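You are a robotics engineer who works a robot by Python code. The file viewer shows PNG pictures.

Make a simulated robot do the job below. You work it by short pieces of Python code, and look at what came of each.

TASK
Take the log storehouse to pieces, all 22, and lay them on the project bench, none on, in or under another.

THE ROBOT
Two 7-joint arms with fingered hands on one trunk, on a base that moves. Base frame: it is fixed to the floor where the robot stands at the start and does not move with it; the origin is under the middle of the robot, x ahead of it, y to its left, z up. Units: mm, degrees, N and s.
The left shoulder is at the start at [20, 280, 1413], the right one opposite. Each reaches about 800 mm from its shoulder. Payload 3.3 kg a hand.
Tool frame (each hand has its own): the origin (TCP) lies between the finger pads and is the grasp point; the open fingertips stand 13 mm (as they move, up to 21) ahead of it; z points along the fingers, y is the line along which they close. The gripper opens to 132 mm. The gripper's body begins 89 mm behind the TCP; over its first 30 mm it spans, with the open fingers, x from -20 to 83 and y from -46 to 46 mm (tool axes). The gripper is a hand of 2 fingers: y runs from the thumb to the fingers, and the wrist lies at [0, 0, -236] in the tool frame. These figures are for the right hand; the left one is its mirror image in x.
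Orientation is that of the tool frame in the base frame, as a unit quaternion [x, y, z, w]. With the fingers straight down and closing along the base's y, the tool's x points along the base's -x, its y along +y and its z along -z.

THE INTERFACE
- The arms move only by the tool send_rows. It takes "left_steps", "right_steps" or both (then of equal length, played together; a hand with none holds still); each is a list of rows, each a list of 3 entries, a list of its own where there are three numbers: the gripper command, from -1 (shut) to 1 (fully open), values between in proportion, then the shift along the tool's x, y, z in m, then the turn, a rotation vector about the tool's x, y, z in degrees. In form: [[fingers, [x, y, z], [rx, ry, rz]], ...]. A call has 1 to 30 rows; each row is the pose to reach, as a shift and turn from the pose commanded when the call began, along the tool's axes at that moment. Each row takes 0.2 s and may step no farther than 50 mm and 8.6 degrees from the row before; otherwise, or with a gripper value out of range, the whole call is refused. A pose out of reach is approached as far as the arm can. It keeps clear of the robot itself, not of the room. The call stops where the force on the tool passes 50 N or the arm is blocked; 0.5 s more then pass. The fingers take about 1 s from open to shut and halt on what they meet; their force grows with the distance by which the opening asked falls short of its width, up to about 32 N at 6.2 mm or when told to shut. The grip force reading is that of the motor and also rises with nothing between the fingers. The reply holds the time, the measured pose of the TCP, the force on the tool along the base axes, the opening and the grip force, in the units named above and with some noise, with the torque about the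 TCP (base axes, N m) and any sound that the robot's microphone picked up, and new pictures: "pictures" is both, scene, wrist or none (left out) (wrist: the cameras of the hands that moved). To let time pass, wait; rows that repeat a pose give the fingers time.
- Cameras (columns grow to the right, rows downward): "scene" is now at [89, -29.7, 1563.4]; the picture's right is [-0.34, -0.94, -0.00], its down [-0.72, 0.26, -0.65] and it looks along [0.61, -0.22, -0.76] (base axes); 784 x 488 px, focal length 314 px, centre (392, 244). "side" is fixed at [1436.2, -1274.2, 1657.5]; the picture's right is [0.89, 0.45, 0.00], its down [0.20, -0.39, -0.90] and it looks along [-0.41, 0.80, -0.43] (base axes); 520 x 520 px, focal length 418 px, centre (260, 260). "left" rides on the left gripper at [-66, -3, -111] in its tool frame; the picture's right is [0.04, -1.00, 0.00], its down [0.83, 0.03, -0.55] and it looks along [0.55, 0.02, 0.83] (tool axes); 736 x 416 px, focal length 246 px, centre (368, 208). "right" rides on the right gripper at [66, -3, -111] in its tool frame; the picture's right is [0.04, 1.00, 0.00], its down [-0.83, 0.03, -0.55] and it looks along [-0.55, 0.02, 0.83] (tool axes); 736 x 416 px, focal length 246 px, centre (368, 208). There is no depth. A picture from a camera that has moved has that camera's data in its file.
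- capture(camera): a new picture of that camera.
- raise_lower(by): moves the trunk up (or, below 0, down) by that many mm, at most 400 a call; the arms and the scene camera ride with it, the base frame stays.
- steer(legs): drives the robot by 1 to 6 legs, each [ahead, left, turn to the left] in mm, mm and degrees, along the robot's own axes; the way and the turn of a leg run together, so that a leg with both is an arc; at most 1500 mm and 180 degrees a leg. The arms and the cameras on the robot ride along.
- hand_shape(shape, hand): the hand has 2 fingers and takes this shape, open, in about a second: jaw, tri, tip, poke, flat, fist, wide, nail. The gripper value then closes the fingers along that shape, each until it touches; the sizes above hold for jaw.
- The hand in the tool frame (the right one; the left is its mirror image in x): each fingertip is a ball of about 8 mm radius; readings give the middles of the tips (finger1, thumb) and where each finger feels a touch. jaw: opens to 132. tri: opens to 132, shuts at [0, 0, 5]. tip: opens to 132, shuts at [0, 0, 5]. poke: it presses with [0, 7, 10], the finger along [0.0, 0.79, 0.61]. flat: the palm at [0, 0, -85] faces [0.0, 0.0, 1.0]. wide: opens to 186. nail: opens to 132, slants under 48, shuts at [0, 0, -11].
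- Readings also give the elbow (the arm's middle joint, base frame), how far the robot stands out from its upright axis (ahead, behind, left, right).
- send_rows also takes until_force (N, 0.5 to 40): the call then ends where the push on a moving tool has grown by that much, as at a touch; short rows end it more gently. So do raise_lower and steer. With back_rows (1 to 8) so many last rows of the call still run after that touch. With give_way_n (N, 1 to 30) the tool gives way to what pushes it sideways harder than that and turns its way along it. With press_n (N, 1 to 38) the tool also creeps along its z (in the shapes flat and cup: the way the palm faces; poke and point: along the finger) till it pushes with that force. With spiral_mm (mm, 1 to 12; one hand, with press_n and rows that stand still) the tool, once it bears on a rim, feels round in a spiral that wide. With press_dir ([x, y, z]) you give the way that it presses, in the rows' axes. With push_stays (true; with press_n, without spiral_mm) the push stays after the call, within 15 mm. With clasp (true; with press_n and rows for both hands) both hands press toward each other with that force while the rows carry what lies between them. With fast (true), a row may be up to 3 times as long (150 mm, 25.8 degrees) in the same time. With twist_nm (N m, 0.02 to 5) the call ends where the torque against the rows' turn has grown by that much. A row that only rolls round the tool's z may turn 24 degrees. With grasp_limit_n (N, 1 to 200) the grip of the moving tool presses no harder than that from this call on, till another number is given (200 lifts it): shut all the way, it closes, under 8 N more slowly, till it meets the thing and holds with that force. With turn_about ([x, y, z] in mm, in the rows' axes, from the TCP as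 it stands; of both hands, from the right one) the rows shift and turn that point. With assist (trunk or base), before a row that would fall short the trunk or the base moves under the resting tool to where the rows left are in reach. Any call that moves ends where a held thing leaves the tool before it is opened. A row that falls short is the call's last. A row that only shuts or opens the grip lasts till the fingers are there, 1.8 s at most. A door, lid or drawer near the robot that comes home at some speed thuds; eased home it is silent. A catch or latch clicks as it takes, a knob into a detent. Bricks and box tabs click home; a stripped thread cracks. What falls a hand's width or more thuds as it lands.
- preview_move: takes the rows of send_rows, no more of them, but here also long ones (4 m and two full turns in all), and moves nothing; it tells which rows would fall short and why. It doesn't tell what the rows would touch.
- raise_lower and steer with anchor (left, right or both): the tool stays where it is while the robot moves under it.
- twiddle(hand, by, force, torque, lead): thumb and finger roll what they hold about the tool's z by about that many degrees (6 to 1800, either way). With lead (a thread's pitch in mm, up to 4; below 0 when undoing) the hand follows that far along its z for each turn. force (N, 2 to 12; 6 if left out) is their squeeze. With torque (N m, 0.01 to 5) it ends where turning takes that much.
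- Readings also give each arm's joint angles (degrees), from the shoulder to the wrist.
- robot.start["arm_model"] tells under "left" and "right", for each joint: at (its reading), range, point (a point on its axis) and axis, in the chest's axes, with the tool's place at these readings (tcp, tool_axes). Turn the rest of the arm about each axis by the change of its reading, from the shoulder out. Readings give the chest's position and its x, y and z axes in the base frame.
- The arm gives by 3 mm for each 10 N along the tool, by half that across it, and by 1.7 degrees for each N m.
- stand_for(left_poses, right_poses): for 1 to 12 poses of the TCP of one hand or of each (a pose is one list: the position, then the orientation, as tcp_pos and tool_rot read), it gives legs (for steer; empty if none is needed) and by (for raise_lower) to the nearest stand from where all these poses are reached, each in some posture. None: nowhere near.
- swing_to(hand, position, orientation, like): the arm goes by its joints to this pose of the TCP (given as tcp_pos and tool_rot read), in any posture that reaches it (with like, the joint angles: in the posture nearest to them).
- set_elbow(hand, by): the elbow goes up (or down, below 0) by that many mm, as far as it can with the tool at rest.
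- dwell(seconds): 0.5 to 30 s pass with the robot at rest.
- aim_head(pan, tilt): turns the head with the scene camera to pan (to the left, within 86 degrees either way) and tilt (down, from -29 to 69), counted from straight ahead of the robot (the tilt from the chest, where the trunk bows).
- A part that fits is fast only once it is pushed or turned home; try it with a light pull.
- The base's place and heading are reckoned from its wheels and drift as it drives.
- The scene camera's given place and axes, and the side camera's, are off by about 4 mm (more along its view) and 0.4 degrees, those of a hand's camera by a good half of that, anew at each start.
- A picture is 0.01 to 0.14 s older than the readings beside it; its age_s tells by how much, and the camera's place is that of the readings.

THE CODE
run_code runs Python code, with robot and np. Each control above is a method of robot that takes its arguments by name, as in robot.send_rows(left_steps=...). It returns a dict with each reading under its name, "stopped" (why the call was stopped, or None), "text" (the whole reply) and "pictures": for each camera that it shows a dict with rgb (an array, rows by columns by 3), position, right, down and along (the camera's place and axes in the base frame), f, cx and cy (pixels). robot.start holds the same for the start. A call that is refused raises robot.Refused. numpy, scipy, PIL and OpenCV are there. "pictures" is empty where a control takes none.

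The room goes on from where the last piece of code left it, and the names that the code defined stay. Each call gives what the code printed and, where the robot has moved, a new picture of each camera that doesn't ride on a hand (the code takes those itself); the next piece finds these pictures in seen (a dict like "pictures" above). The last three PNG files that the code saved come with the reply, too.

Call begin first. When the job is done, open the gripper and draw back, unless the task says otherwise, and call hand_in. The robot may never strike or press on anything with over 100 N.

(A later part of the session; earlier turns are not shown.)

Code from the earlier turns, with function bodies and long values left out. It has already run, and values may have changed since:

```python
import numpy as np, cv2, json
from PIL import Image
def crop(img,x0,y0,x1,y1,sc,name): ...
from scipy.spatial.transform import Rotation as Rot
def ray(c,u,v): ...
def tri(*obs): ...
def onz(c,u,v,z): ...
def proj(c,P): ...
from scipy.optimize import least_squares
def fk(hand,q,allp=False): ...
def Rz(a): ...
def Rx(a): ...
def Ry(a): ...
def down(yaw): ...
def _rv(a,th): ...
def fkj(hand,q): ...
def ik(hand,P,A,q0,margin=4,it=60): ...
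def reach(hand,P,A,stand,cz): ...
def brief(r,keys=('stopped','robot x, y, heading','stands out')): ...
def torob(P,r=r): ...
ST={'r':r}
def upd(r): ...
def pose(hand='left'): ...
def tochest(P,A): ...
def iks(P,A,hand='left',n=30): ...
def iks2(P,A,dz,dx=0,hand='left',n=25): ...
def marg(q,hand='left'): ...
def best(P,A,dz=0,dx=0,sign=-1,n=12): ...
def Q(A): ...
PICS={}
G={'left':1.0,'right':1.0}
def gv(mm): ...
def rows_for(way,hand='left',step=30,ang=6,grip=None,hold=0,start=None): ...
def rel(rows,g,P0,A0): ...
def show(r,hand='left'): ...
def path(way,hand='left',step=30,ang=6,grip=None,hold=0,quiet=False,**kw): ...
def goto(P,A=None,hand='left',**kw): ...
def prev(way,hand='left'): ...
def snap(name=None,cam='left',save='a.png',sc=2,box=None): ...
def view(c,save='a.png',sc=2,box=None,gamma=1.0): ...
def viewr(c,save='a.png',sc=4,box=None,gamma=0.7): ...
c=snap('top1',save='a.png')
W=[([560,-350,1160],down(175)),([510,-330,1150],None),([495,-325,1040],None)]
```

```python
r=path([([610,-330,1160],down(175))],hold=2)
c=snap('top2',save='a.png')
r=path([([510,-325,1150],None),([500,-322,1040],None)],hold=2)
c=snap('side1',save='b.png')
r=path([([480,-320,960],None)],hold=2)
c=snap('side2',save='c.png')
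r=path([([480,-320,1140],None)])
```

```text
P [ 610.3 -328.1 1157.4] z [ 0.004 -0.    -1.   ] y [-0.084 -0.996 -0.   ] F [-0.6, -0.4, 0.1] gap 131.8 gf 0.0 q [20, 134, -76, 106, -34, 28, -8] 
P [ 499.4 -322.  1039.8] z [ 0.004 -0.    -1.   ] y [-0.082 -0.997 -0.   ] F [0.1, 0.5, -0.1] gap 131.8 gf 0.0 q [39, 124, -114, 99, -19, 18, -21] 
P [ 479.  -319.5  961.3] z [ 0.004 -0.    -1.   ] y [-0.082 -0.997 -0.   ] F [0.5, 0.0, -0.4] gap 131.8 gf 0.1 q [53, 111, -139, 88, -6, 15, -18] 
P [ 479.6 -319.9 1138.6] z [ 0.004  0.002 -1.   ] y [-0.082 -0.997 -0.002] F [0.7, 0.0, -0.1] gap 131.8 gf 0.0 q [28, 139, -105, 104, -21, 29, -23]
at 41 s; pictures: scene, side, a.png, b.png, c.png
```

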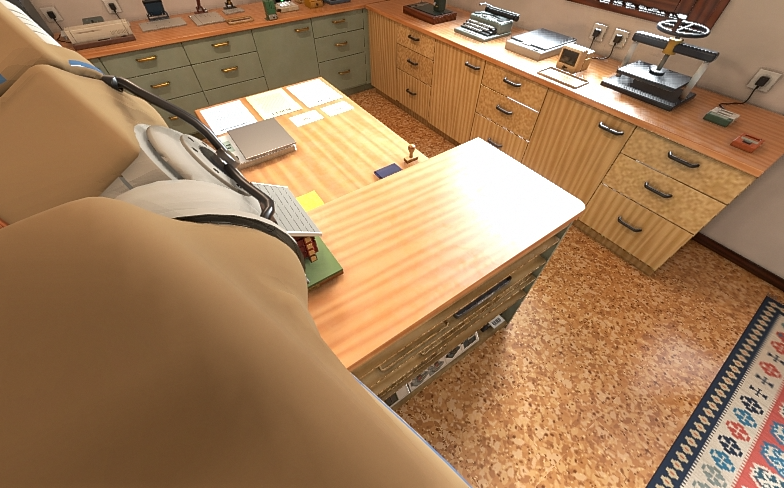

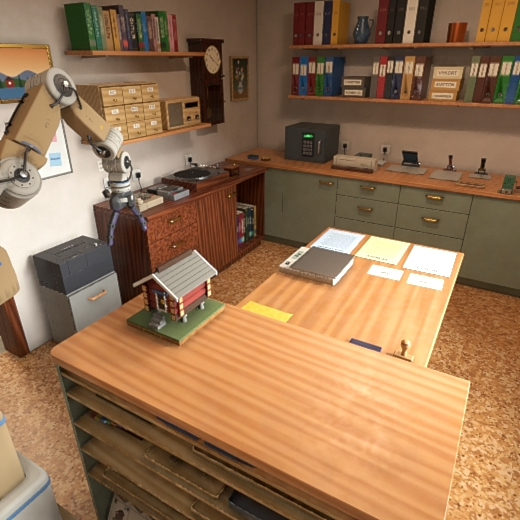

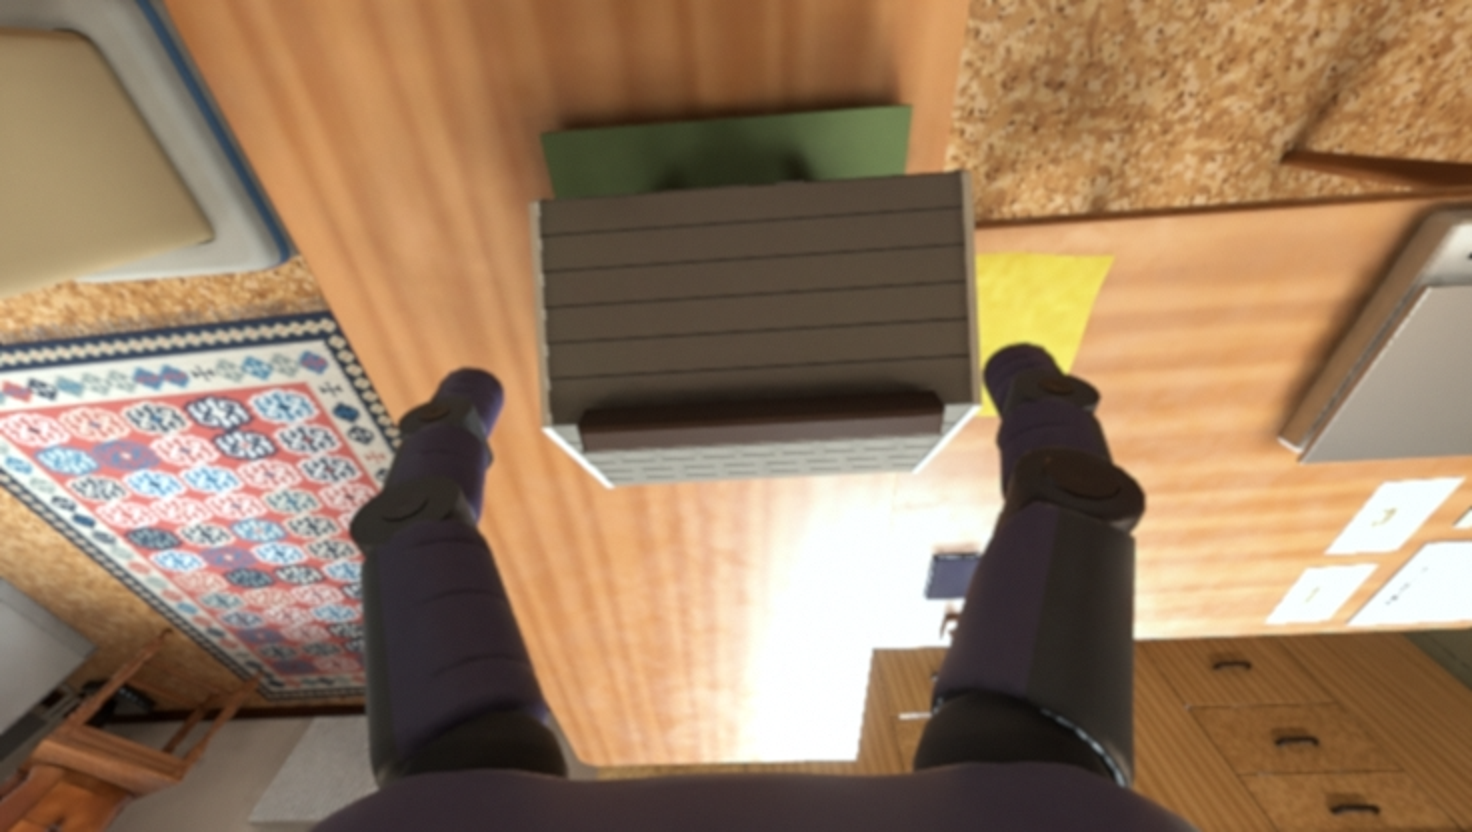

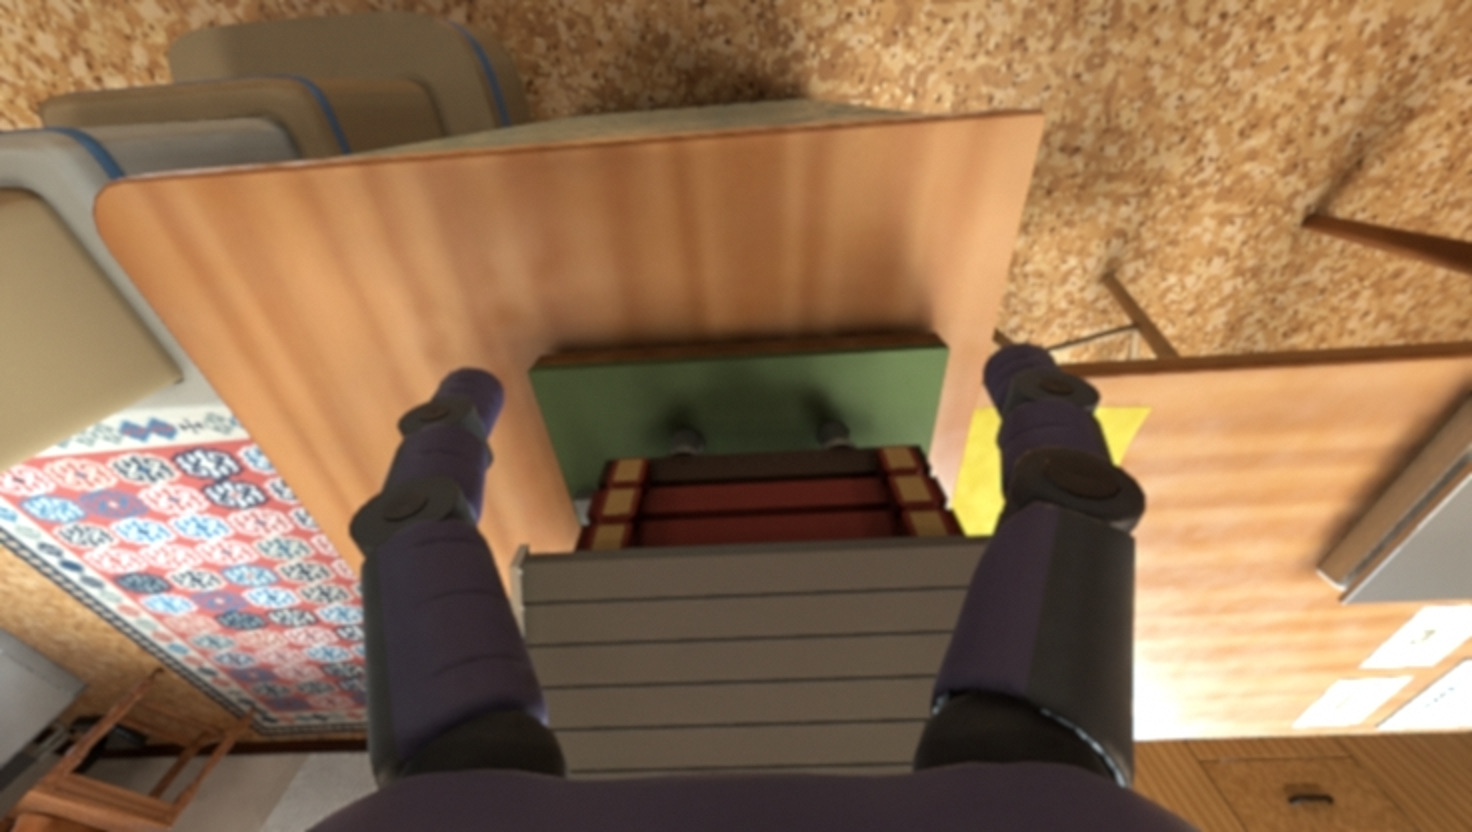

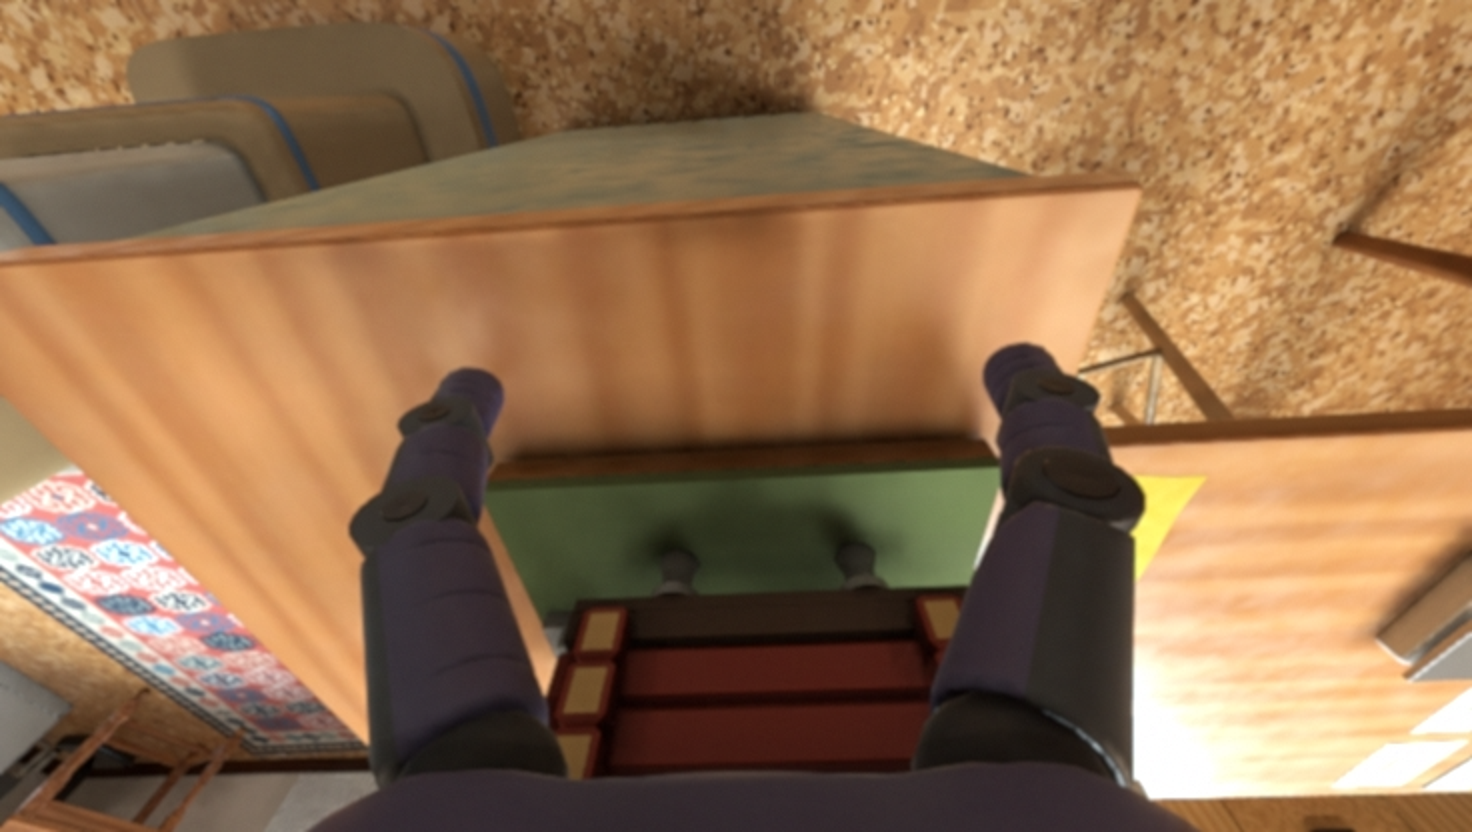

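```python
def T2(**o): return tri(*[(PICS[k],u/2,v/2) for k,(u,v) in o.items()])
pts={}
pts['A']=dict(front=(560,354),top1=(556,127),v0=(857,171),front2=(610,503))
pts['B']=dict(front=(972,330),top1=(903,98),v0=(1158,149),top2=(541,132),side1=(528,372))
pts['C']=dict(top2=(912,105),side1=(949,347))
pts['apexF']=dict(front=(789,758),top1=(725,238),top2=(544,429),v0=(1162,284))
pts['apexB']=dict(top1=(751,590),top2=(979,407))
pts['eaveF+']=dict(front=(535,584),top1=(536,217),top2=(606,487),v0=(927,258))
pts['eaveF-']=dict(top1=(923,187),top2=(530,203),side1=(512,566),v0=(1252,237))
pts['ridgeF-']=dict(top1=(746,303),top2=(580,428),v0=(1174,336))
pts['ridgeF+']=dict(top1=(712,304),top2=(584,448),v0=(1154,334))
pts['benchNL']=dict(top1=(978,430),side1=(1043,113),side2=(1141,187))
pts['logtop+']=dict(front=(633,572),front2=(2*(580-838/4),2*(416-150/4)))
pts['sill+']=dict(front=(659,458),front2=(2*(580-840/4),2*(416-395/4)))
for k,o in pts.items(): print(k,T2(**o))
```

```text
A (array([ 767.1, -463.3,  899.7]), [1.4, 1.3, 2.5, 0.6])
B (array([ 550.3, -449.7,  902.8]), [1.4, 2.0, 3.0, 2.9, 2.5])
C (array([ 566.5, -210.2,  901.5]), [0.2, 0.2])
apexF (array([ 661.5, -424.5, 1082.9]), [0.6, 1.3, 2.0, 1.4])
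apexB (array([ 673.8, -227. , 1082.8]), [1.8, 1.8])
eaveF+ (array([ 750. , -431. , 1023.8]), [2.8, 2.2, 1.4, 3.5])
eaveF- (array([ 574.3, -420.4, 1024.7]), [1.9, 2.2, 2.0, 2.2])
ridgeF- (array([ 656.5, -402.9, 1093.3]), [1.4, 1.8, 0.4])
ridgeF+ (array([ 667.6, -404.7, 1093.7]), [0.5, 1.8, 1.4])
benchNL (array([ 459. , -176.4,  887.9]), [0.5, 0.5, 0.9])
logtop+ (array([ 727.6, -373.8,  972.1]), [8.5, 8.5])
sill+ (array([ 716.8, -413.4,  936.7]), [1.0, 1.0])
at 41 s; pictures: none, as the robot has not moved
```

```python
HE=np.zeros(6)
def corr(c,he=None):
    he=HE if he is None else he
    R=np.array([c['right'],c['down'],c['along']],float).T
    U,_,Vt=np.linalg.svd(R);R=U@Vt
    R2=R@Rot.from_rotvec(np.radians(he[3:])).as_matrix()
    d=dict(c);d['position']=np.array(c['position'])+R@he[:3];d['right'],d['down'],d['along']=R2.T
    return d
pts.pop('logtop+')
def ba(pts,pri=(2.0,0.3)):
    ks=list(pts);X0=np.array([T2(**pts[k])[0] for k in ks])
    def res(x):
        he=x[:6];X=x[6:].reshape(-1,3);cs={n:corr(PICS[n],he) for k in ks for n in pts[k]};o=[]
        for k,P in zip(ks,X):
            for n,(u,v) in pts[k].items(): o+=list((proj(cs[n],P)-[u/2,v/2])/0.8)
        return np.r_[o,he[:3]/pri[0],he[3:]/pri[1]]
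    f=least_squares(res,np.r_[np.zeros(6),X0.ravel()],loss='soft_l1')
    return f,dict(zip(ks,f.x[6:].reshape(-1,3)))
f,X=ba(pts);print(f.x[:6].round(2),np.sqrt(np.mean(f.fun[:-6]**2))*0.8)
for k in X:print(k,X[k].round(1))
print(np.sqrt(np.diag(np.linalg.inv(f.jac.T@f.jac))[:6]).round(2))
HE=f.x[:6].copy()
c=corr(PICS['top1']);print(c['position'])
```

```text
[-1.48 -0.81 -0.78 -0.15 -0.18  0.07] 0.9637967725435477
A [ 769.6 -463.4  899.7]
B [ 551.1 -450.4  902.8]
C [ 566.3 -212.3  901.3]
apexF [ 662.8 -425.7 1083.7]
apexB [ 675.6 -227.3 1081.9]
eaveF+ [ 749.1 -432.6 1027.2]
eaveF- [ 574.8 -421.6 1024.2]
ridgeF- [ 657.7 -404.1 1092.6]
ridgeF+ [ 668.8 -405.9 1093.5]
benchNL [ 459.6 -175.4  882.9]
sill+ [ 718.8 -413.5  936.5]
[0.69 1.47 1.92 0.17 0.12 0.11]
[ 653.12823746 -468.68292757 1262.60076581]
at 41 s; pictures: none, as the robot has not moved
```

```python
HO=np.array([669.0,-326.0,0]);HT=-3.7
def H(u,v,z): return HO+Rz(HT)@np.array([u,v,z],float)
def toH(P): return (Rz(HT).T@(np.array(P,float)-HO))
def AL(t=0): return down(-90+HT+t)   # closes along u, camera on the door side
def AC(t=0): return down(180+HT+t)   # closes along v, camera on the near-end side
for k in X: print(k,toH(X[k]).round(1))
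def fine(P,A,hand='left',tol=0.5,n=3,**kw):
    for i in range(n):
        Pm,Am=pose(hand)
        if np.linalg.norm(Pm-P)<tol and np.degrees(Rot.from_matrix(Am.T@A).magnitude())<0.3: break
        r=goto(P,A,hand,hold=2,quiet=True,**kw)
        if r['stopped']:break
    return ST['r']
r=path([(H(-80,0,1150),AC(30)),(H(0,0,1150),AL())],grip=gv(40),hold=2)
r=goto(H(0,0,1115),AL(),hold=2);r=fine(H(0,0,1115),AL());show(r);print(r['left_fingertips'])
c=snap('ridge',save=None)
def overlay(c,segs=(),dots=(),save='a.png',sc=3,box=(200,100,536,416),gamma=0.7,raw=False):
    cc=c if raw else corr(c)
    im=(255*(c['rgb'][box[1]:box[3],box[0]:box[2]]/255.)**gamma).astype(np.uint8)
    im=cv2.resize(im,None,fx=sc,fy=sc,interpolation=cv2.INTER_CUBIC)
    def px(P):
        q=(proj(cc,P)-box[:2])*sc-0.5;return (int(round(q[0]*8)),int(round(q[1]*8)))
    for a,b in segs: cv2.line(im,px(a),px(b),(0,255,255),1,cv2.LINE_AA,3)
    for p in dots: cv2.circle(im,px(p),24,(0,255,0),1,cv2.LINE_AA,3)
    Image.fromarray(im).save(save)
def rect(u0,u1,v0,v1,z):
    p=[H(u0,v0,z),H(u1,v0,z),H(u1,v1,z),H(u0,v1,z)];return [(p[i],p[(i+1)%4]) for i in range(4)]
def tips(hand='left'):
    P,A=pose(hand);return [P+A@np.array(t) for t in ST['r'][hand+'_fingertips']]
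def ballsegs(c,Ps,rad=8):
    o=[]
    for P in Ps:
        d=P-c['position'];d/=np.linalg.norm(d);e=np.cross(d,[0.3,0.5,0.8]);e/=np.linalg.norm(e);f=np.cross(d,e)
        q=[P+rad*(np.cos(a)*e+np.sin(a)*f) for a in np.linspace(0,2*np.pi,25)];o+=list(zip(q[:-1],q[1:]))
    return o
overlay(c,rect(-6,6,-79,79,1093)+ballsegs(c,tips()),tips(),box=(200,0,536,416),sc=3)
```

```text
A [ 109.2 -130.6  899.7]
B [-109.6 -131.8  902.8]
C [-109.8  106.9  901.3]
apexF [ 2.0000e-01 -9.9900e+01  1.0837e+03]
apexB [2.0000e-01 9.8900e+01 1.0819e+03]
eaveF+ [  86.8 -101.2 1027.2]
eaveF- [ -87.9 -101.5 1024.2]
ridgeF- [  -6.3  -78.7 1092.6]
ridgeF+ [   5.   -79.8 1093.5]
benchNL [-218.7  136.7  882.9]
sill+ [ 55.4 -84.1 936.5]
P [ 670.  -328.7 1150.3] z [-0.006  0.    -1.   ] y [ 0.998 -0.066 -0.006] F [0.3, -0.4, 0.0] gap 39.3 gf 0.0 q [25, 124, -61, 99, -54, 25, 82] 
P [ 669.4 -323.9 1115.5] z [ 0.004  0.001 -1.   ] y [ 0.998 -0.065  0.004] F [0.2, -0.9, -0.6] gap 39.6 gf 0.1 q [26, 120, -66, 98, -50, 22, 82] 
P [ 668.7 -326.4 1116.6] z [-0.003  0.006 -1.   ] y [ 0.998 -0.064 -0.003] F [0.1, 0.0, 0.2] gap 39.6 gf 0.0 q [26, 120, -66, 98, -51, 21, 83] 
[[0.3, 27.1, 5.3], [0.0, -29.3, 4.9]]
at 48 s; pictures: scene, side, a.png
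```

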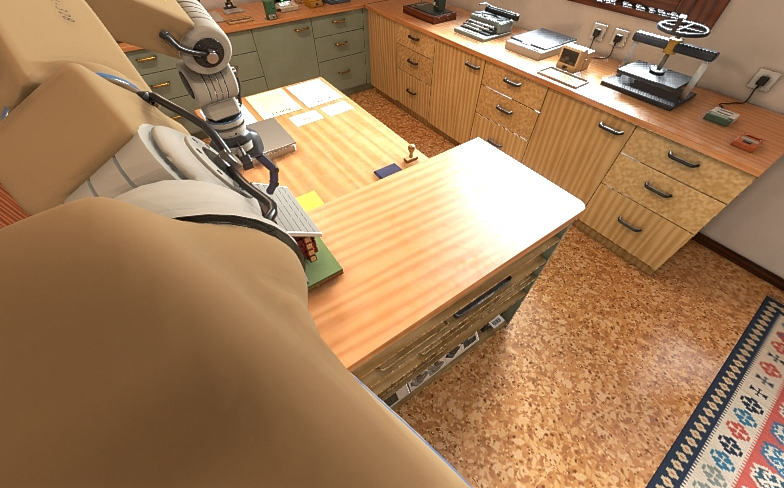

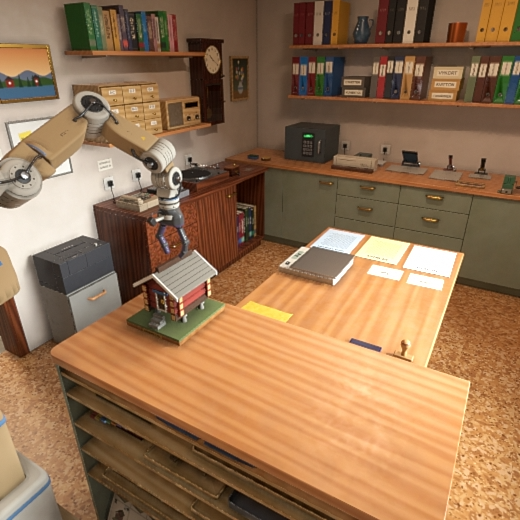

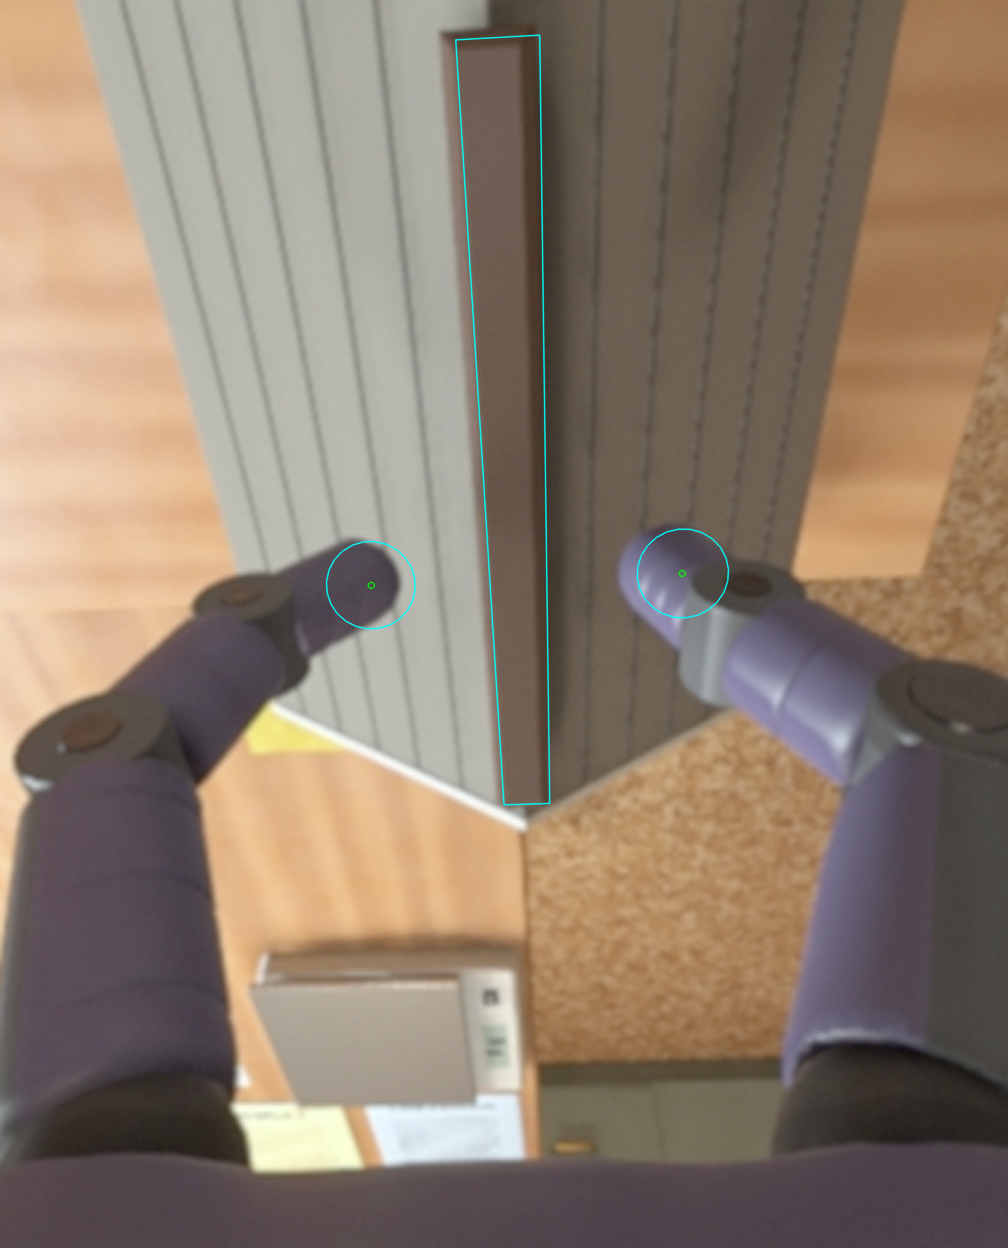

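```python
def grip(mm,hand='left',n=1,**kw):
    g=gv(mm);G[hand]=g
    r=upd(robot.send_rows(**{hand+'_steps':[[g,[0,0,0],[0,0,0]]]*n},**kw));return r
def force(t=1.0,hand='left'):
    r=upd(robot.dwell(seconds=t));return np.array(r[hand+'_ft_force']),np.array(r[hand+'_wrist_torque'])
print(force())
r=goto(H(0.3,0,1090),AL(),step=5,until_force=3,grip=gv(32))
r=fine(H(0.3,0,1090),AL(),until_force=3);show(r)
print(force())
c=snap('ridge2',save=None)
overlay(c,rect(-6,6,-79,79,1093)+ballsegs(c,tips()),tips(),box=(200,0,536,416),sc=3)
```

```text
(array([-0.7,  0.6, -0.5]), array([0.02, 0.02, 0.04]))
P [ 671.1 -325.7 1087.8] z [ 0.003 -0.003 -1.   ] y [ 0.998 -0.065  0.003] F [-0.1, -0.8, 0.4] gap 32.7 gf 0.1 q [26, 116, -69, 96, -48, 19, 83] 
P [ 669.5 -324.9 1092. ] z [-0.    -0.006 -1.   ] y [ 0.998 -0.065  0.   ] F [1.3, -1.0, 0.4] gap 32.7 gf 0.0 q [26, 116, -69, 96, -48, 19, 83] 
(array([ 0.3, -0.6, -0.4]), array([ 0.01,  0.  , -0.01]))
at 54 s; pictures: scene, side, a.png
```

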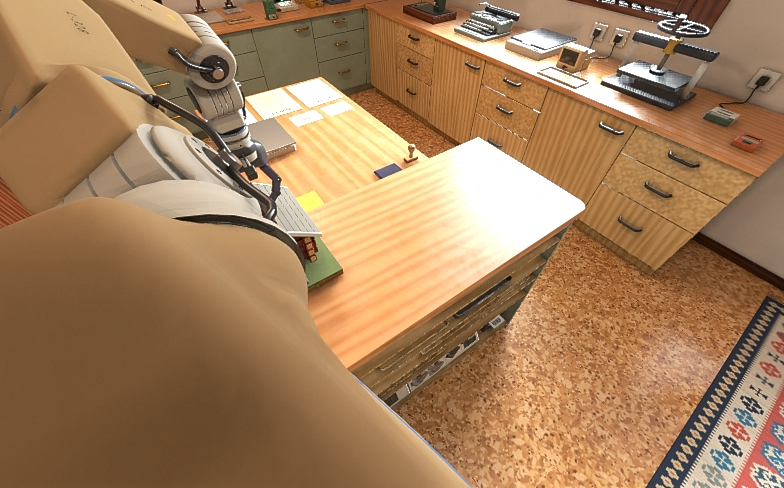

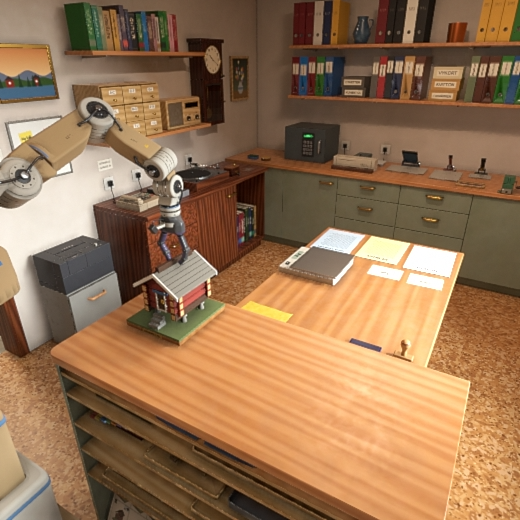

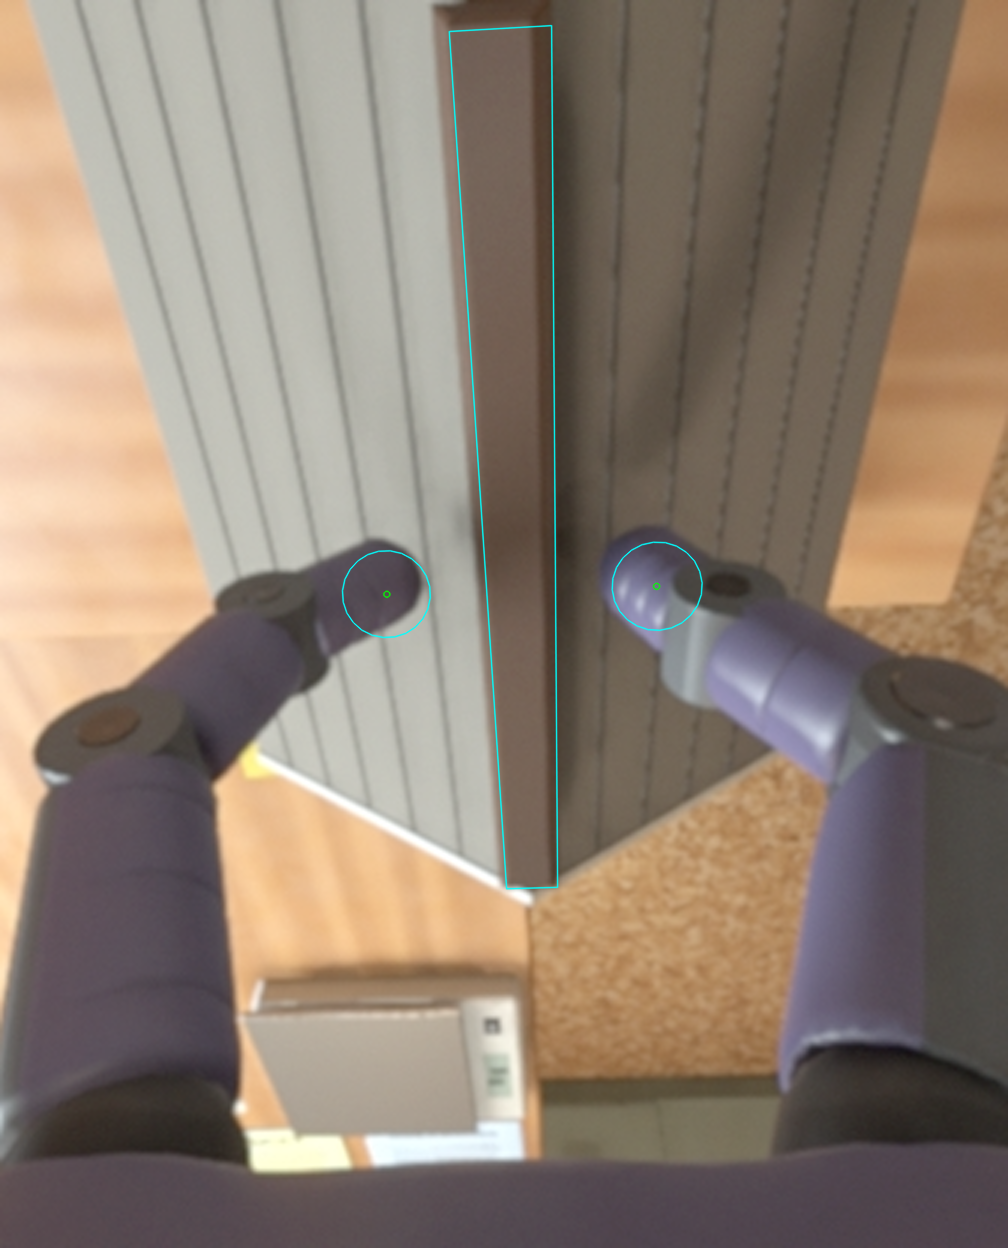

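```python
for i in range(8):
    r=upd(robot.dwell(seconds=0.5));P,A=pose()
    r2=robot.capture(camera='left');c=r2['pictures']['left']
    P2=np.array(r2['left_tcp_pos']) if 'left_tcp_pos' in r2 else None
    print(P,A[:,2].round(4),r['left_ft_force'],r['left_joint angles'],'cam',c['position'],c['along'],P2)
print(r2.keys())
print(r['text'])
```

```text
[ 669.6 -325.  1092. ] [-2.0e-04 -5.7e-03 -1.0e+00] [0.2, -0.1, 0.2] [26.3, 116.3, -68.7, 96.5, -48.1, 19.4, 82.9] cam [ 663.1 -392.8 1203.2] [ 0.0581  0.5449 -0.8365] None
[ 669.6 -325.  1092. ] [-2.0e-04 -5.7e-03 -1.0e+00] [-0.6, 0.7, -0.1] [26.3, 116.3, -68.7, 96.5, -48.1, 19.4, 82.9] cam [ 663.1 -392.8 1203.2] [ 0.0582  0.5449 -0.8365] None
[ 669.6 -325.  1092. ] [-2.0e-04 -5.7e-03 -1.0e+00] [0.1, -0.2, -0.7] [26.3, 116.3, -68.7, 96.5, -48.1, 19.4, 82.9] cam [ 663.1 -392.8 1203.2] [ 0.0582  0.5449 -0.8365] None
[ 669.6 -325.1 1092. ] [-2.0e-04 -5.7e-03 -1.0e+00] [0.5, -0.4, 0.0] [26.3, 116.3, -68.7, 96.5, -48.1, 19.4, 82.9] cam [ 663.1 -392.8 1203.2] [ 0.0582  0.5449 -0.8365] None
[ 669.6 -325.  1092. ] [-2.0e-04 -5.7e-03 -1.0e+00] [-0.5, 0.3, -0.1] [26.3, 116.3, -68.7, 96.5, -48.1, 19.4, 82.9] cam [ 663.1 -392.8 1203.2] [ 0.0582  0.5449 -0.8365] None
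[ 669.6 -325.1 1092. ] [-2.0e-04 -5.7e-03 -1.0e+00] [0.5, 0.3, 0.6] [26.3, 116.3, -68.7, 96.5, -48.1, 19.4, 82.9] cam [ 663.1 -392.8 1203.2] [ 0.0582  0.5449 -0.8365] None
[ 669.6 -325.  1092. ] [-2.0e-04 -5.7e-03 -1.0e+00] [0.3, 0.4, -0.2] [26.3, 116.3, -68.7, 96.5, -48.1, 19.4, 82.9] cam [ 663.1 -392.8 1203.2] [ 0.0582  0.5449 -0.8365] None
[ 669.6 -325.1 1092. ] [-2.0e-04 -5.7e-03 -1.0e+00] [-0.4, 0.7, -0.7] [26.3, 116.3, -68.7, 96.5, -48.1, 19.4, 82.9] cam [ 663.1 -392.8 1203.2] [ 0.0582  0.5449 -0.8365] None
dict_keys(['stopped', 'text', 'taken', 'pictures'])
t: 57.7
left_tcp_pos: [669.6, -325.1, 1092.0]
left_tool_rot: [0.73, 0.684, -0.002, 0.002]
left_ft_force: [-0.4, 0.7, -0.7]
left_mean force: [0.07, 0.21, 0.49]
left_wrist_torque: [0.0, 0.0, -0.02]
left_finger_gap: 32.7
left_grip_force: 0.2
left_shape: jaw
left_fingertips: [[-0.2, 24.2, 4.8], [-0.3, -25.1, 3.9]]
left_joint angles: [26.3, 116.3, -68.7, 96.5, -48.1, 19.4, 82.9]
left_elbow: [526.7, -429.6, 1509.3]
right_tcp_pos: [902.0, -1386.8, 1218.2]
right_tool_rot: [0.031, 1.0, 0.001, -0.001]
right_ft_force: [-0.8, 0.7, -0.2]
right_mean force: [-0.09, -0.35, 0.26]
right_wrist_torque: [-0.02, -0.02, -0.04]
right_finger_gap: 131.6
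right_grip_force: 0.0
right_shape: jaw
right_fingertips: [[-0.1, 74.5, 4.6], [0.0, -74.0, 4.5]]
right_joint angles: [-43.8, 146.4, 31.3, 92.4, -59.6, 35.7, 48.8]
right_elbow: [691.5, -1422.0, 1576.2]
trunk travel left (down, up): [-694.0, 67.0]
robot x, y, heading: [506.9, -985.2, -3.5]
stands out: [469.0, 304.0, 704.0, 502.0]
chest position: [510.6, -980.4, 1412.0]
chest axes: [[0.998, -0.0626, -0.003], [0.0626, 0.998, -0.0012], [0.0031, 0.0011, 1.0]]
head pan, tilt: [55.0, 49.9]
at 58 s; pictures: scene, side
```

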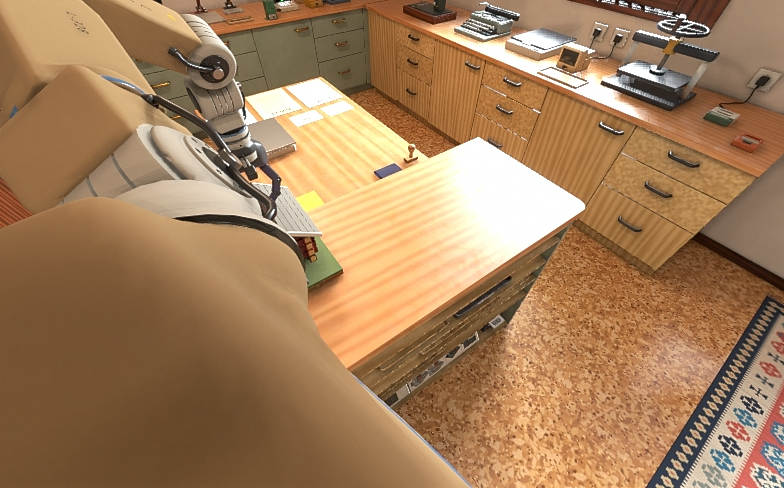

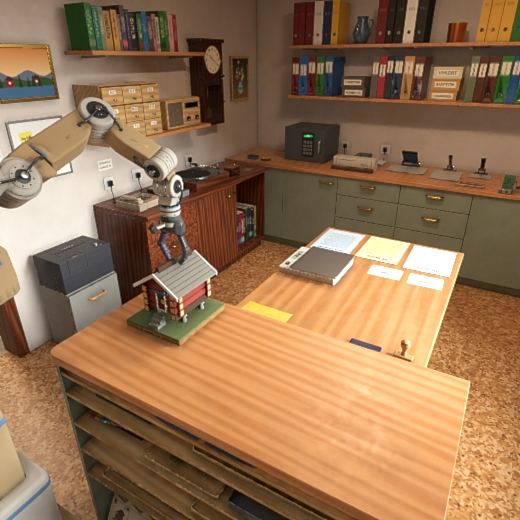

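```python
CMD={'left':pose('left'),'right':pose('right')}
def campose(c):
    R=np.array([c['right'],c['down'],c['along']],float).T;U,_,Vt=np.linalg.svd(R);return np.array(c['position'],float),U@Vt
def path(way,hand='left',step=30,ang=6,grip=None,hold=0,quiet=False,**kw):
    rows,g=rows_for(way,hand,step,ang,grip,hold,start=CMD[hand]);G[hand]=g
    while rows:
        P0,A0=CMD[hand];k=min(30,len(rows))
        while k>1 and Rot.from_matrix(A0.T@rows[k-1][1]).magnitude()>np.radians(150):k-=1
        r=upd(robot.send_rows(**{hand+'_steps':rel(rows[:k],g,P0,A0)},**kw))
        CMD[hand]=rows[k-1];rows=rows[k:]
        if r['stopped']:
            CMD[hand]=pose(hand);break
    e=np.linalg.norm(pose(hand)[0]-CMD[hand][0])
    if e>5: print('!!! off by',round(e,1))
    if not quiet or r['stopped'] or e>5: show(r,hand)
    return r
LOG=[]
for k,(du,dv,z) in enumerate([(0,0,1105),(0,0,1115),(4,0,1115),(0,4,1115),(-4,0,1118),(0,-4,1120),(0,0,1115),(0,0,1115),(0,0.3,1115),(0,0,1115)]):
    r=goto(H(du,dv,z),AL(),hold=1,quiet=True,pictures='wrist');c=r['pictures']['left'];c2=robot.capture(camera='left')['pictures']['left']
    Pc,Ac=CMD['left'];Pm,Am=pose();p,R=campose(c2)
    print('tcp-cmd',(Ac.T@(Pm-Pc)).round(1),np.degrees(Rot.from_matrix(Ac.T@Am).as_rotvec()).round(2),'cam in cmd',(Ac.T@(p-Pc)).round(1),(Ac.T@R[:,2]).round(4),'cam1',(Ac.T@(c['position']-Pc)).round(1))
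    LOG.append((Pc,Ac,Pm,Am,c2))
```

```text
tcp-cmd [-2.  -0.2  1. ] [-0.32  0.17 -0.14] cam in cmd [ -68.4   -1.3 -109.4] [0.5536 0.0236 0.8325] cam1 [ -68.4   -1.3 -109.4]
tcp-cmd [-2.  -0.6  0.1] [-0.32  0.17 -0.14] cam in cmd [ -69.2   -1.6 -110.7] [0.5539 0.0252 0.8322] cam1 [ -69.2   -1.6 -110.7]
tcp-cmd [-1.5 -1.4  0.2] [-0.32  0.17 -0.14] cam in cmd [ -69.5   -2.2 -111.1] [0.5536 0.0258 0.8324] cam1 [ -69.5   -2.2 -111.1]
tcp-cmd [-2.4 -0.7 -1.3] [-0.32  0.17  0.03] cam in cmd [ -68.7   -3.8 -111.6] [0.5531 0.0263 0.8327] cam1 [ -68.7   -3.8 -111.6]
tcp-cmd [-2.6 -0.9 -0.8] [-0.32  0.17 -0.14] cam in cmd [ -68.6   -4.4 -110.3] [0.554  0.0266 0.8321] cam1 [ -68.6   -4.4 -110.3]
tcp-cmd [-2.6 -0.6  0.9] [-0.16  0.17 -0.14] cam in cmd [ -68.5   -3.5 -109.7] [0.554  0.0272 0.832 ] cam1 [ -68.5   -3.5 -109.7]
tcp-cmd [-2.7  0.3 -0.1] [-0.32  0.01 -0.14] cam in cmd [ -69.7   -3.9 -111.2] [0.5525 0.026  0.8331] cam1 [ -69.7   -3.9 -111.2]
tcp-cmd [-2.5  0.4 -0.1] [-0.32  0.01 -0.14] cam in cmd [ -69.5   -3.8 -111.2] [0.5528 0.026  0.8329] cam1 [ -69.5   -3.8 -111.2]
tcp-cmd [-1.1 -0.7  1.6] [-0.32  0.17 -0.14] cam in cmd [ -67.5   -4.5 -109.7] [0.5542 0.0267 0.832 ] cam1 [ -67.5   -4.5 -109.7]
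tcp-cmd [-1.9 -0.1  1.2] [-0.32  0.01 -0.14] cam in cmd [ -69.2   -3.2 -110. ] [0.5541 0.0271 0.832 ] cam1 [ -69.2   -3.2 -110. ]
at 63 s; pictures: scene, side
```

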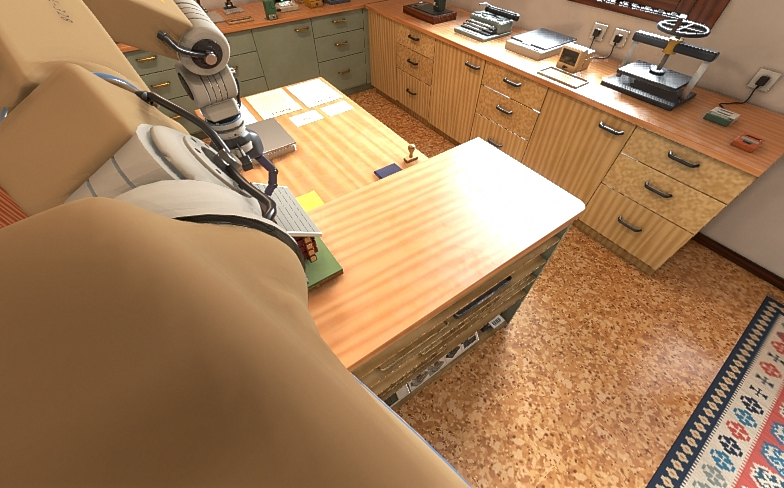

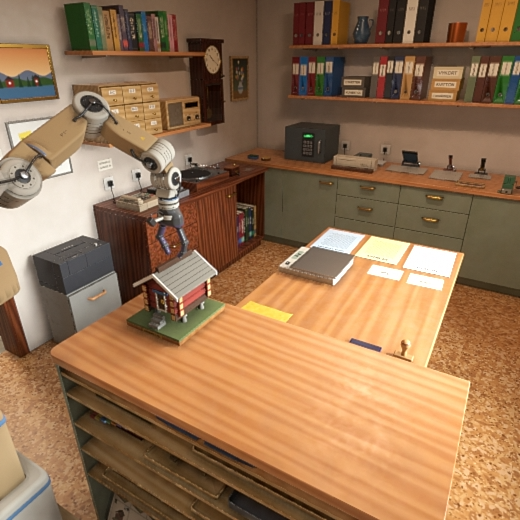

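```python
def gray(c): return cv2.cvtColor(c['rgb'],cv2.COLOR_RGB2GRAY).astype(np.float32)
def shift(a,b,box):
    x0,y0,x1,y1=box;W=np.eye(2,3,dtype=np.float32)
    cc,W=cv2.findTransformECC(gray(a)[y0:y1,x0:x1],gray(b)[y0:y1,x0:x1],W,cv2.MOTION_TRANSLATION,(3,100,1e-5),None,3);return W[:,2].round(2)
for k in (6,7,8,9,2,3):
    print(k,shift(LOG[1][4],LOG[k][4],(320,0,420,60)),shift(LOG[1][4],LOG[k][4],(335,235,410,290)))
```

```text
6 [-0.86 -1.41] [-0.39 -0.49]
7 [-0.83 -2.13] [-0.4  -0.76]
8 [-1.42 -4.68] [-0.65 -0.89]
9 [-1.01 -2.33] [-0.44 -0.5 ]
2 [ 8.03 -1.49] [ 4.51 -0.65]
3 [ -2.26 -13.48] [-0.88 -4.02]
at 63 s; pictures: none, as the robot has not moved
```

```python
dP=np.mean([Pm-Pc for Pc,Ac,Pm,Am,c in LOG],0);dR=Rot.from_matrix([Ac.T@Am for Pc,Ac,Pm,Am,c in LOG]).mean().as_matrix()
CMD['left']=(CMD['left'][0]+dP,CMD['left'][1]@dR)
MP=np.mean([Am.T@(campose(c)[0]-Pm) for Pc,Ac,Pm,Am,c in LOG],0)
MR=Rot.from_matrix([Am.T@campose(c)[1] for Pc,Ac,Pm,Am,c in LOG]).mean().as_matrix()
print(MP,MR.T.round(4))
HE=np.zeros(6)
def snap(name=None,cam='left',save=None,sc=2,box=None):
    c=dict(robot.capture(camera=cam)['pictures'][cam])
    if cam=='left':
        c['read']=campose(c);P,A=CMD['left'];c['tool']=(P.copy(),A.copy())
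        c['position']=P+A@MP;c['right'],c['down'],c['along']=(A@MR).T
        c['tips']=[P+A@np.array(t) for t in ST['r']['left_fingertips']]
    if name: PICS[name]=c
    if save: view(c,save,sc,box)
    return c
r=goto(H(0.3,0,1100),AL(),step=8,grip=gv(30),quiet=True)
r=goto(H(0.3,0,1090.5),AL(),step=3,until_force=3,hold=2)
c=snap('ridge3')
overlay(c,rect(-6,6,-79,79,1093)+ballsegs(c,c['tips']),c['tips'],box=(200,0,536,416),sc=3)
```

```text
[ -66.48500323   -2.33023498 -110.91641767] [[ 0.0428 -0.9991 -0.001 ]
 [ 0.8329  0.0363 -0.5522]
 [ 0.5517  0.0228  0.8337]]
P [ 670.4 -325.9 1090.1] z [-0.003  0.006 -1.   ] y [ 0.998 -0.065 -0.003] F [-0.3, 0.7, -0.7] gap 30.5 gf 0.0 q [26, 116, -69, 97, -48, 19, 83]
at 66 s; pictures: scene, side, a.png
```

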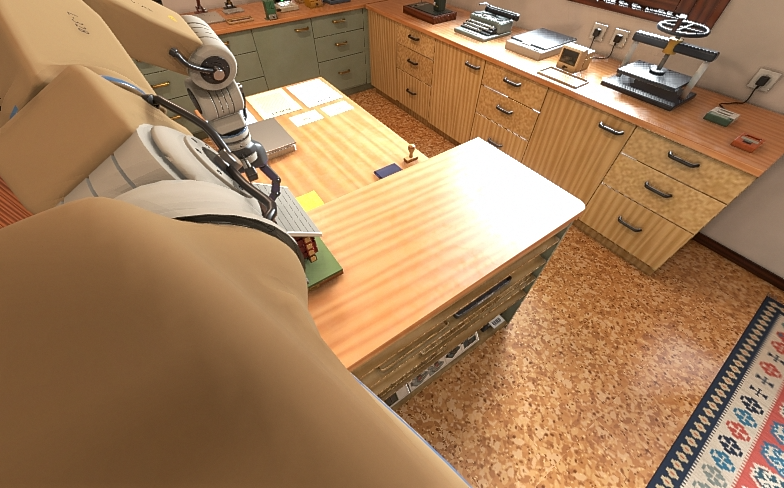

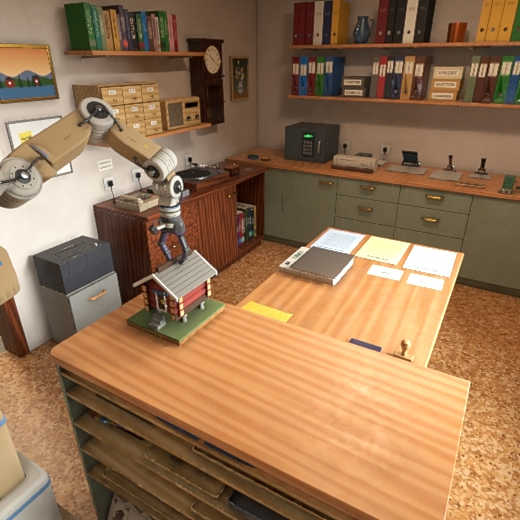

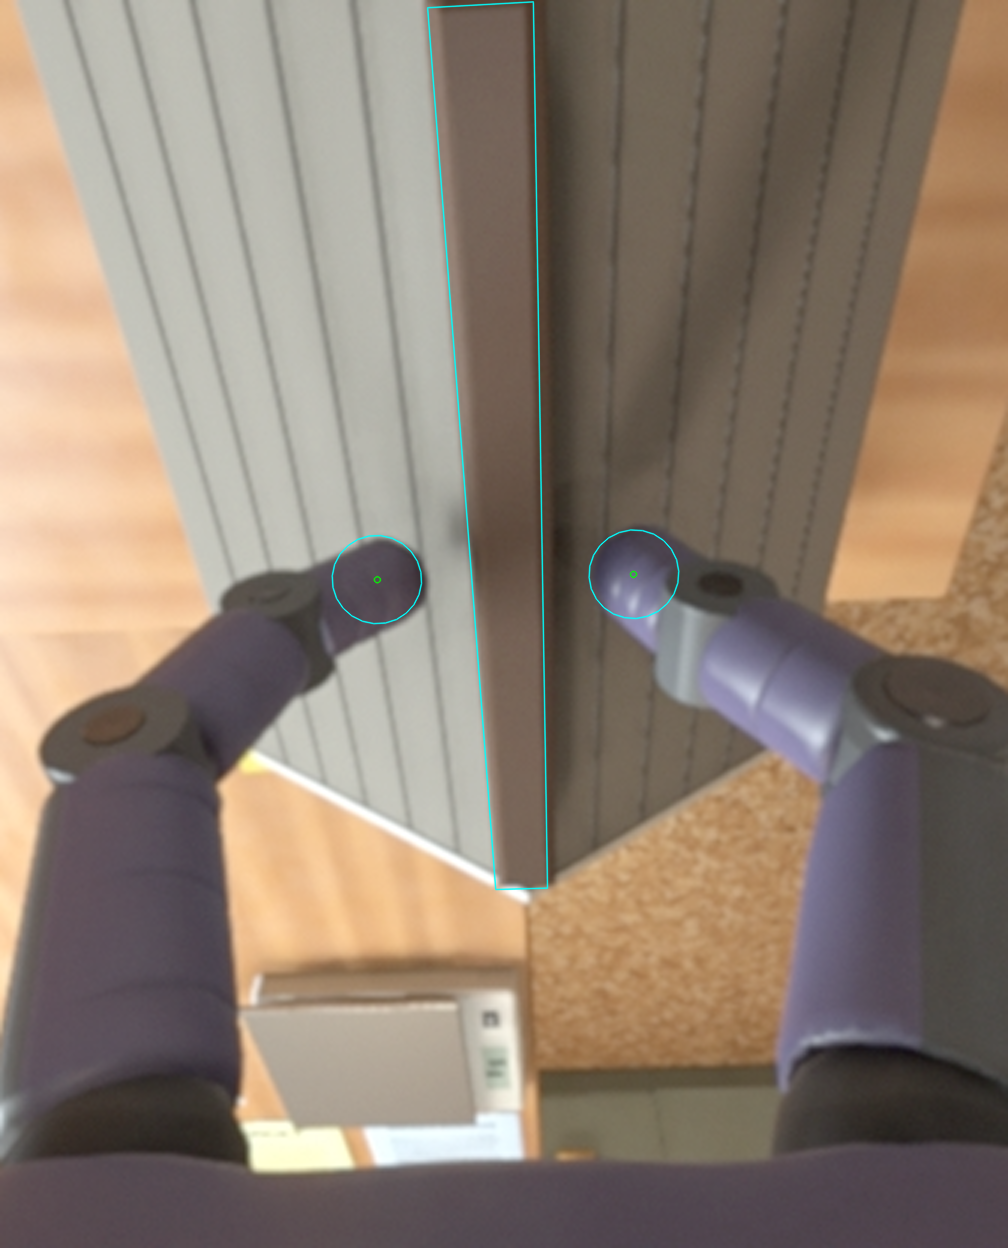

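```python
def force(t=1.0,hand='left'):
    r=upd(robot.dwell(seconds=t));return np.array(r[hand+'_mean force'])
r=goto(H(0.3,-1,1090.0),AL(),step=3,until_force=3,quiet=True)
print('F0',force())
r=grip(0,grasp_limit_n=15);show(r);print(r['text'])
print('F1',force())
c=snap('ridge4',save='a.png')
```

```text
F0 [-0.04 -0.11 -0.09]
P [ 669.7 -325.4 1088.9] z [-0.003  0.006 -1.   ] y [ 0.998 -0.065 -0.003] F [-0.8, 0.3, 0.7] gap 9.5 gf 14.4 q [26, 116, -69, 97, -48, 18, 83] 
   > left_touch: [[-0.2, 7.7, 5.3], [0.7, -7.6, 5.2]]
t: 68.6
left_tcp_pos: [669.7, -325.4, 1088.9]
left_tool_rot: [0.73, 0.684, 0.001, -0.003]
left_ft_force: [-0.8, 0.3, 0.7]
left_mean force: [-0.59, 0.38, 0.04]
left_wrist_torque: [-0.02, 0.0, 0.01]
left_finger_gap: 9.5
left_grip_force: 14.4
left_shape: jaw
left_fingertips: [[-0.2, 12.2, 4.7], [0.2, -12.7, 4.5]]
left_touch: [[-0.2, 7.7, 5.3], [0.7, -7.6, 5.2]]
left_joint angles: [26.3, 116.2, -68.6, 97.1, -48.1, 18.4, 83.3]
left_elbow: [523.2, -432.4, 1514.3]
right_tcp_pos: [901.6, -1387.8, 1218.2]
right_tool_rot: [0.031, 1.0, 0.001, -0.001]
right_ft_force: [0.2, 0.3, -0.2]
right_mean force: [0.14, -0.06, 0.02]
right_wrist_torque: [0.02, -0.03, 0.02]
right_finger_gap: 131.6
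right_grip_force: 0.1
right_shape: jaw
right_fingertips: [[-0.1, 74.5, 4.6], [0.0, -74.0, 4.5]]
right_joint angles: [-43.8, 146.4, 31.2, 92.4, -59.6, 35.8, 48.8]
right_elbow: [691.9, -1419.9, 1576.7]
left joints allow a turn about the tool's z of: [300.0, -90.0]
trunk travel left (down, up): [-694.0, 67.0]
robot x, y, heading: [506.9, -985.2, -3.5]
stands out: [469.0, 304.0, 702.0, 502.0]
chest position: [510.3, -980.3, 1412.0]
chest axes: [[0.998, -0.0626, -0.0028], [0.0626, 0.998, -0.0013], [0.0029, 0.0012, 1.0]]
head pan, tilt: [55.0, 49.9]
F1 [-0.53  0.53  0.1 ]
at 70 s; pictures: scene, side, a.png
```

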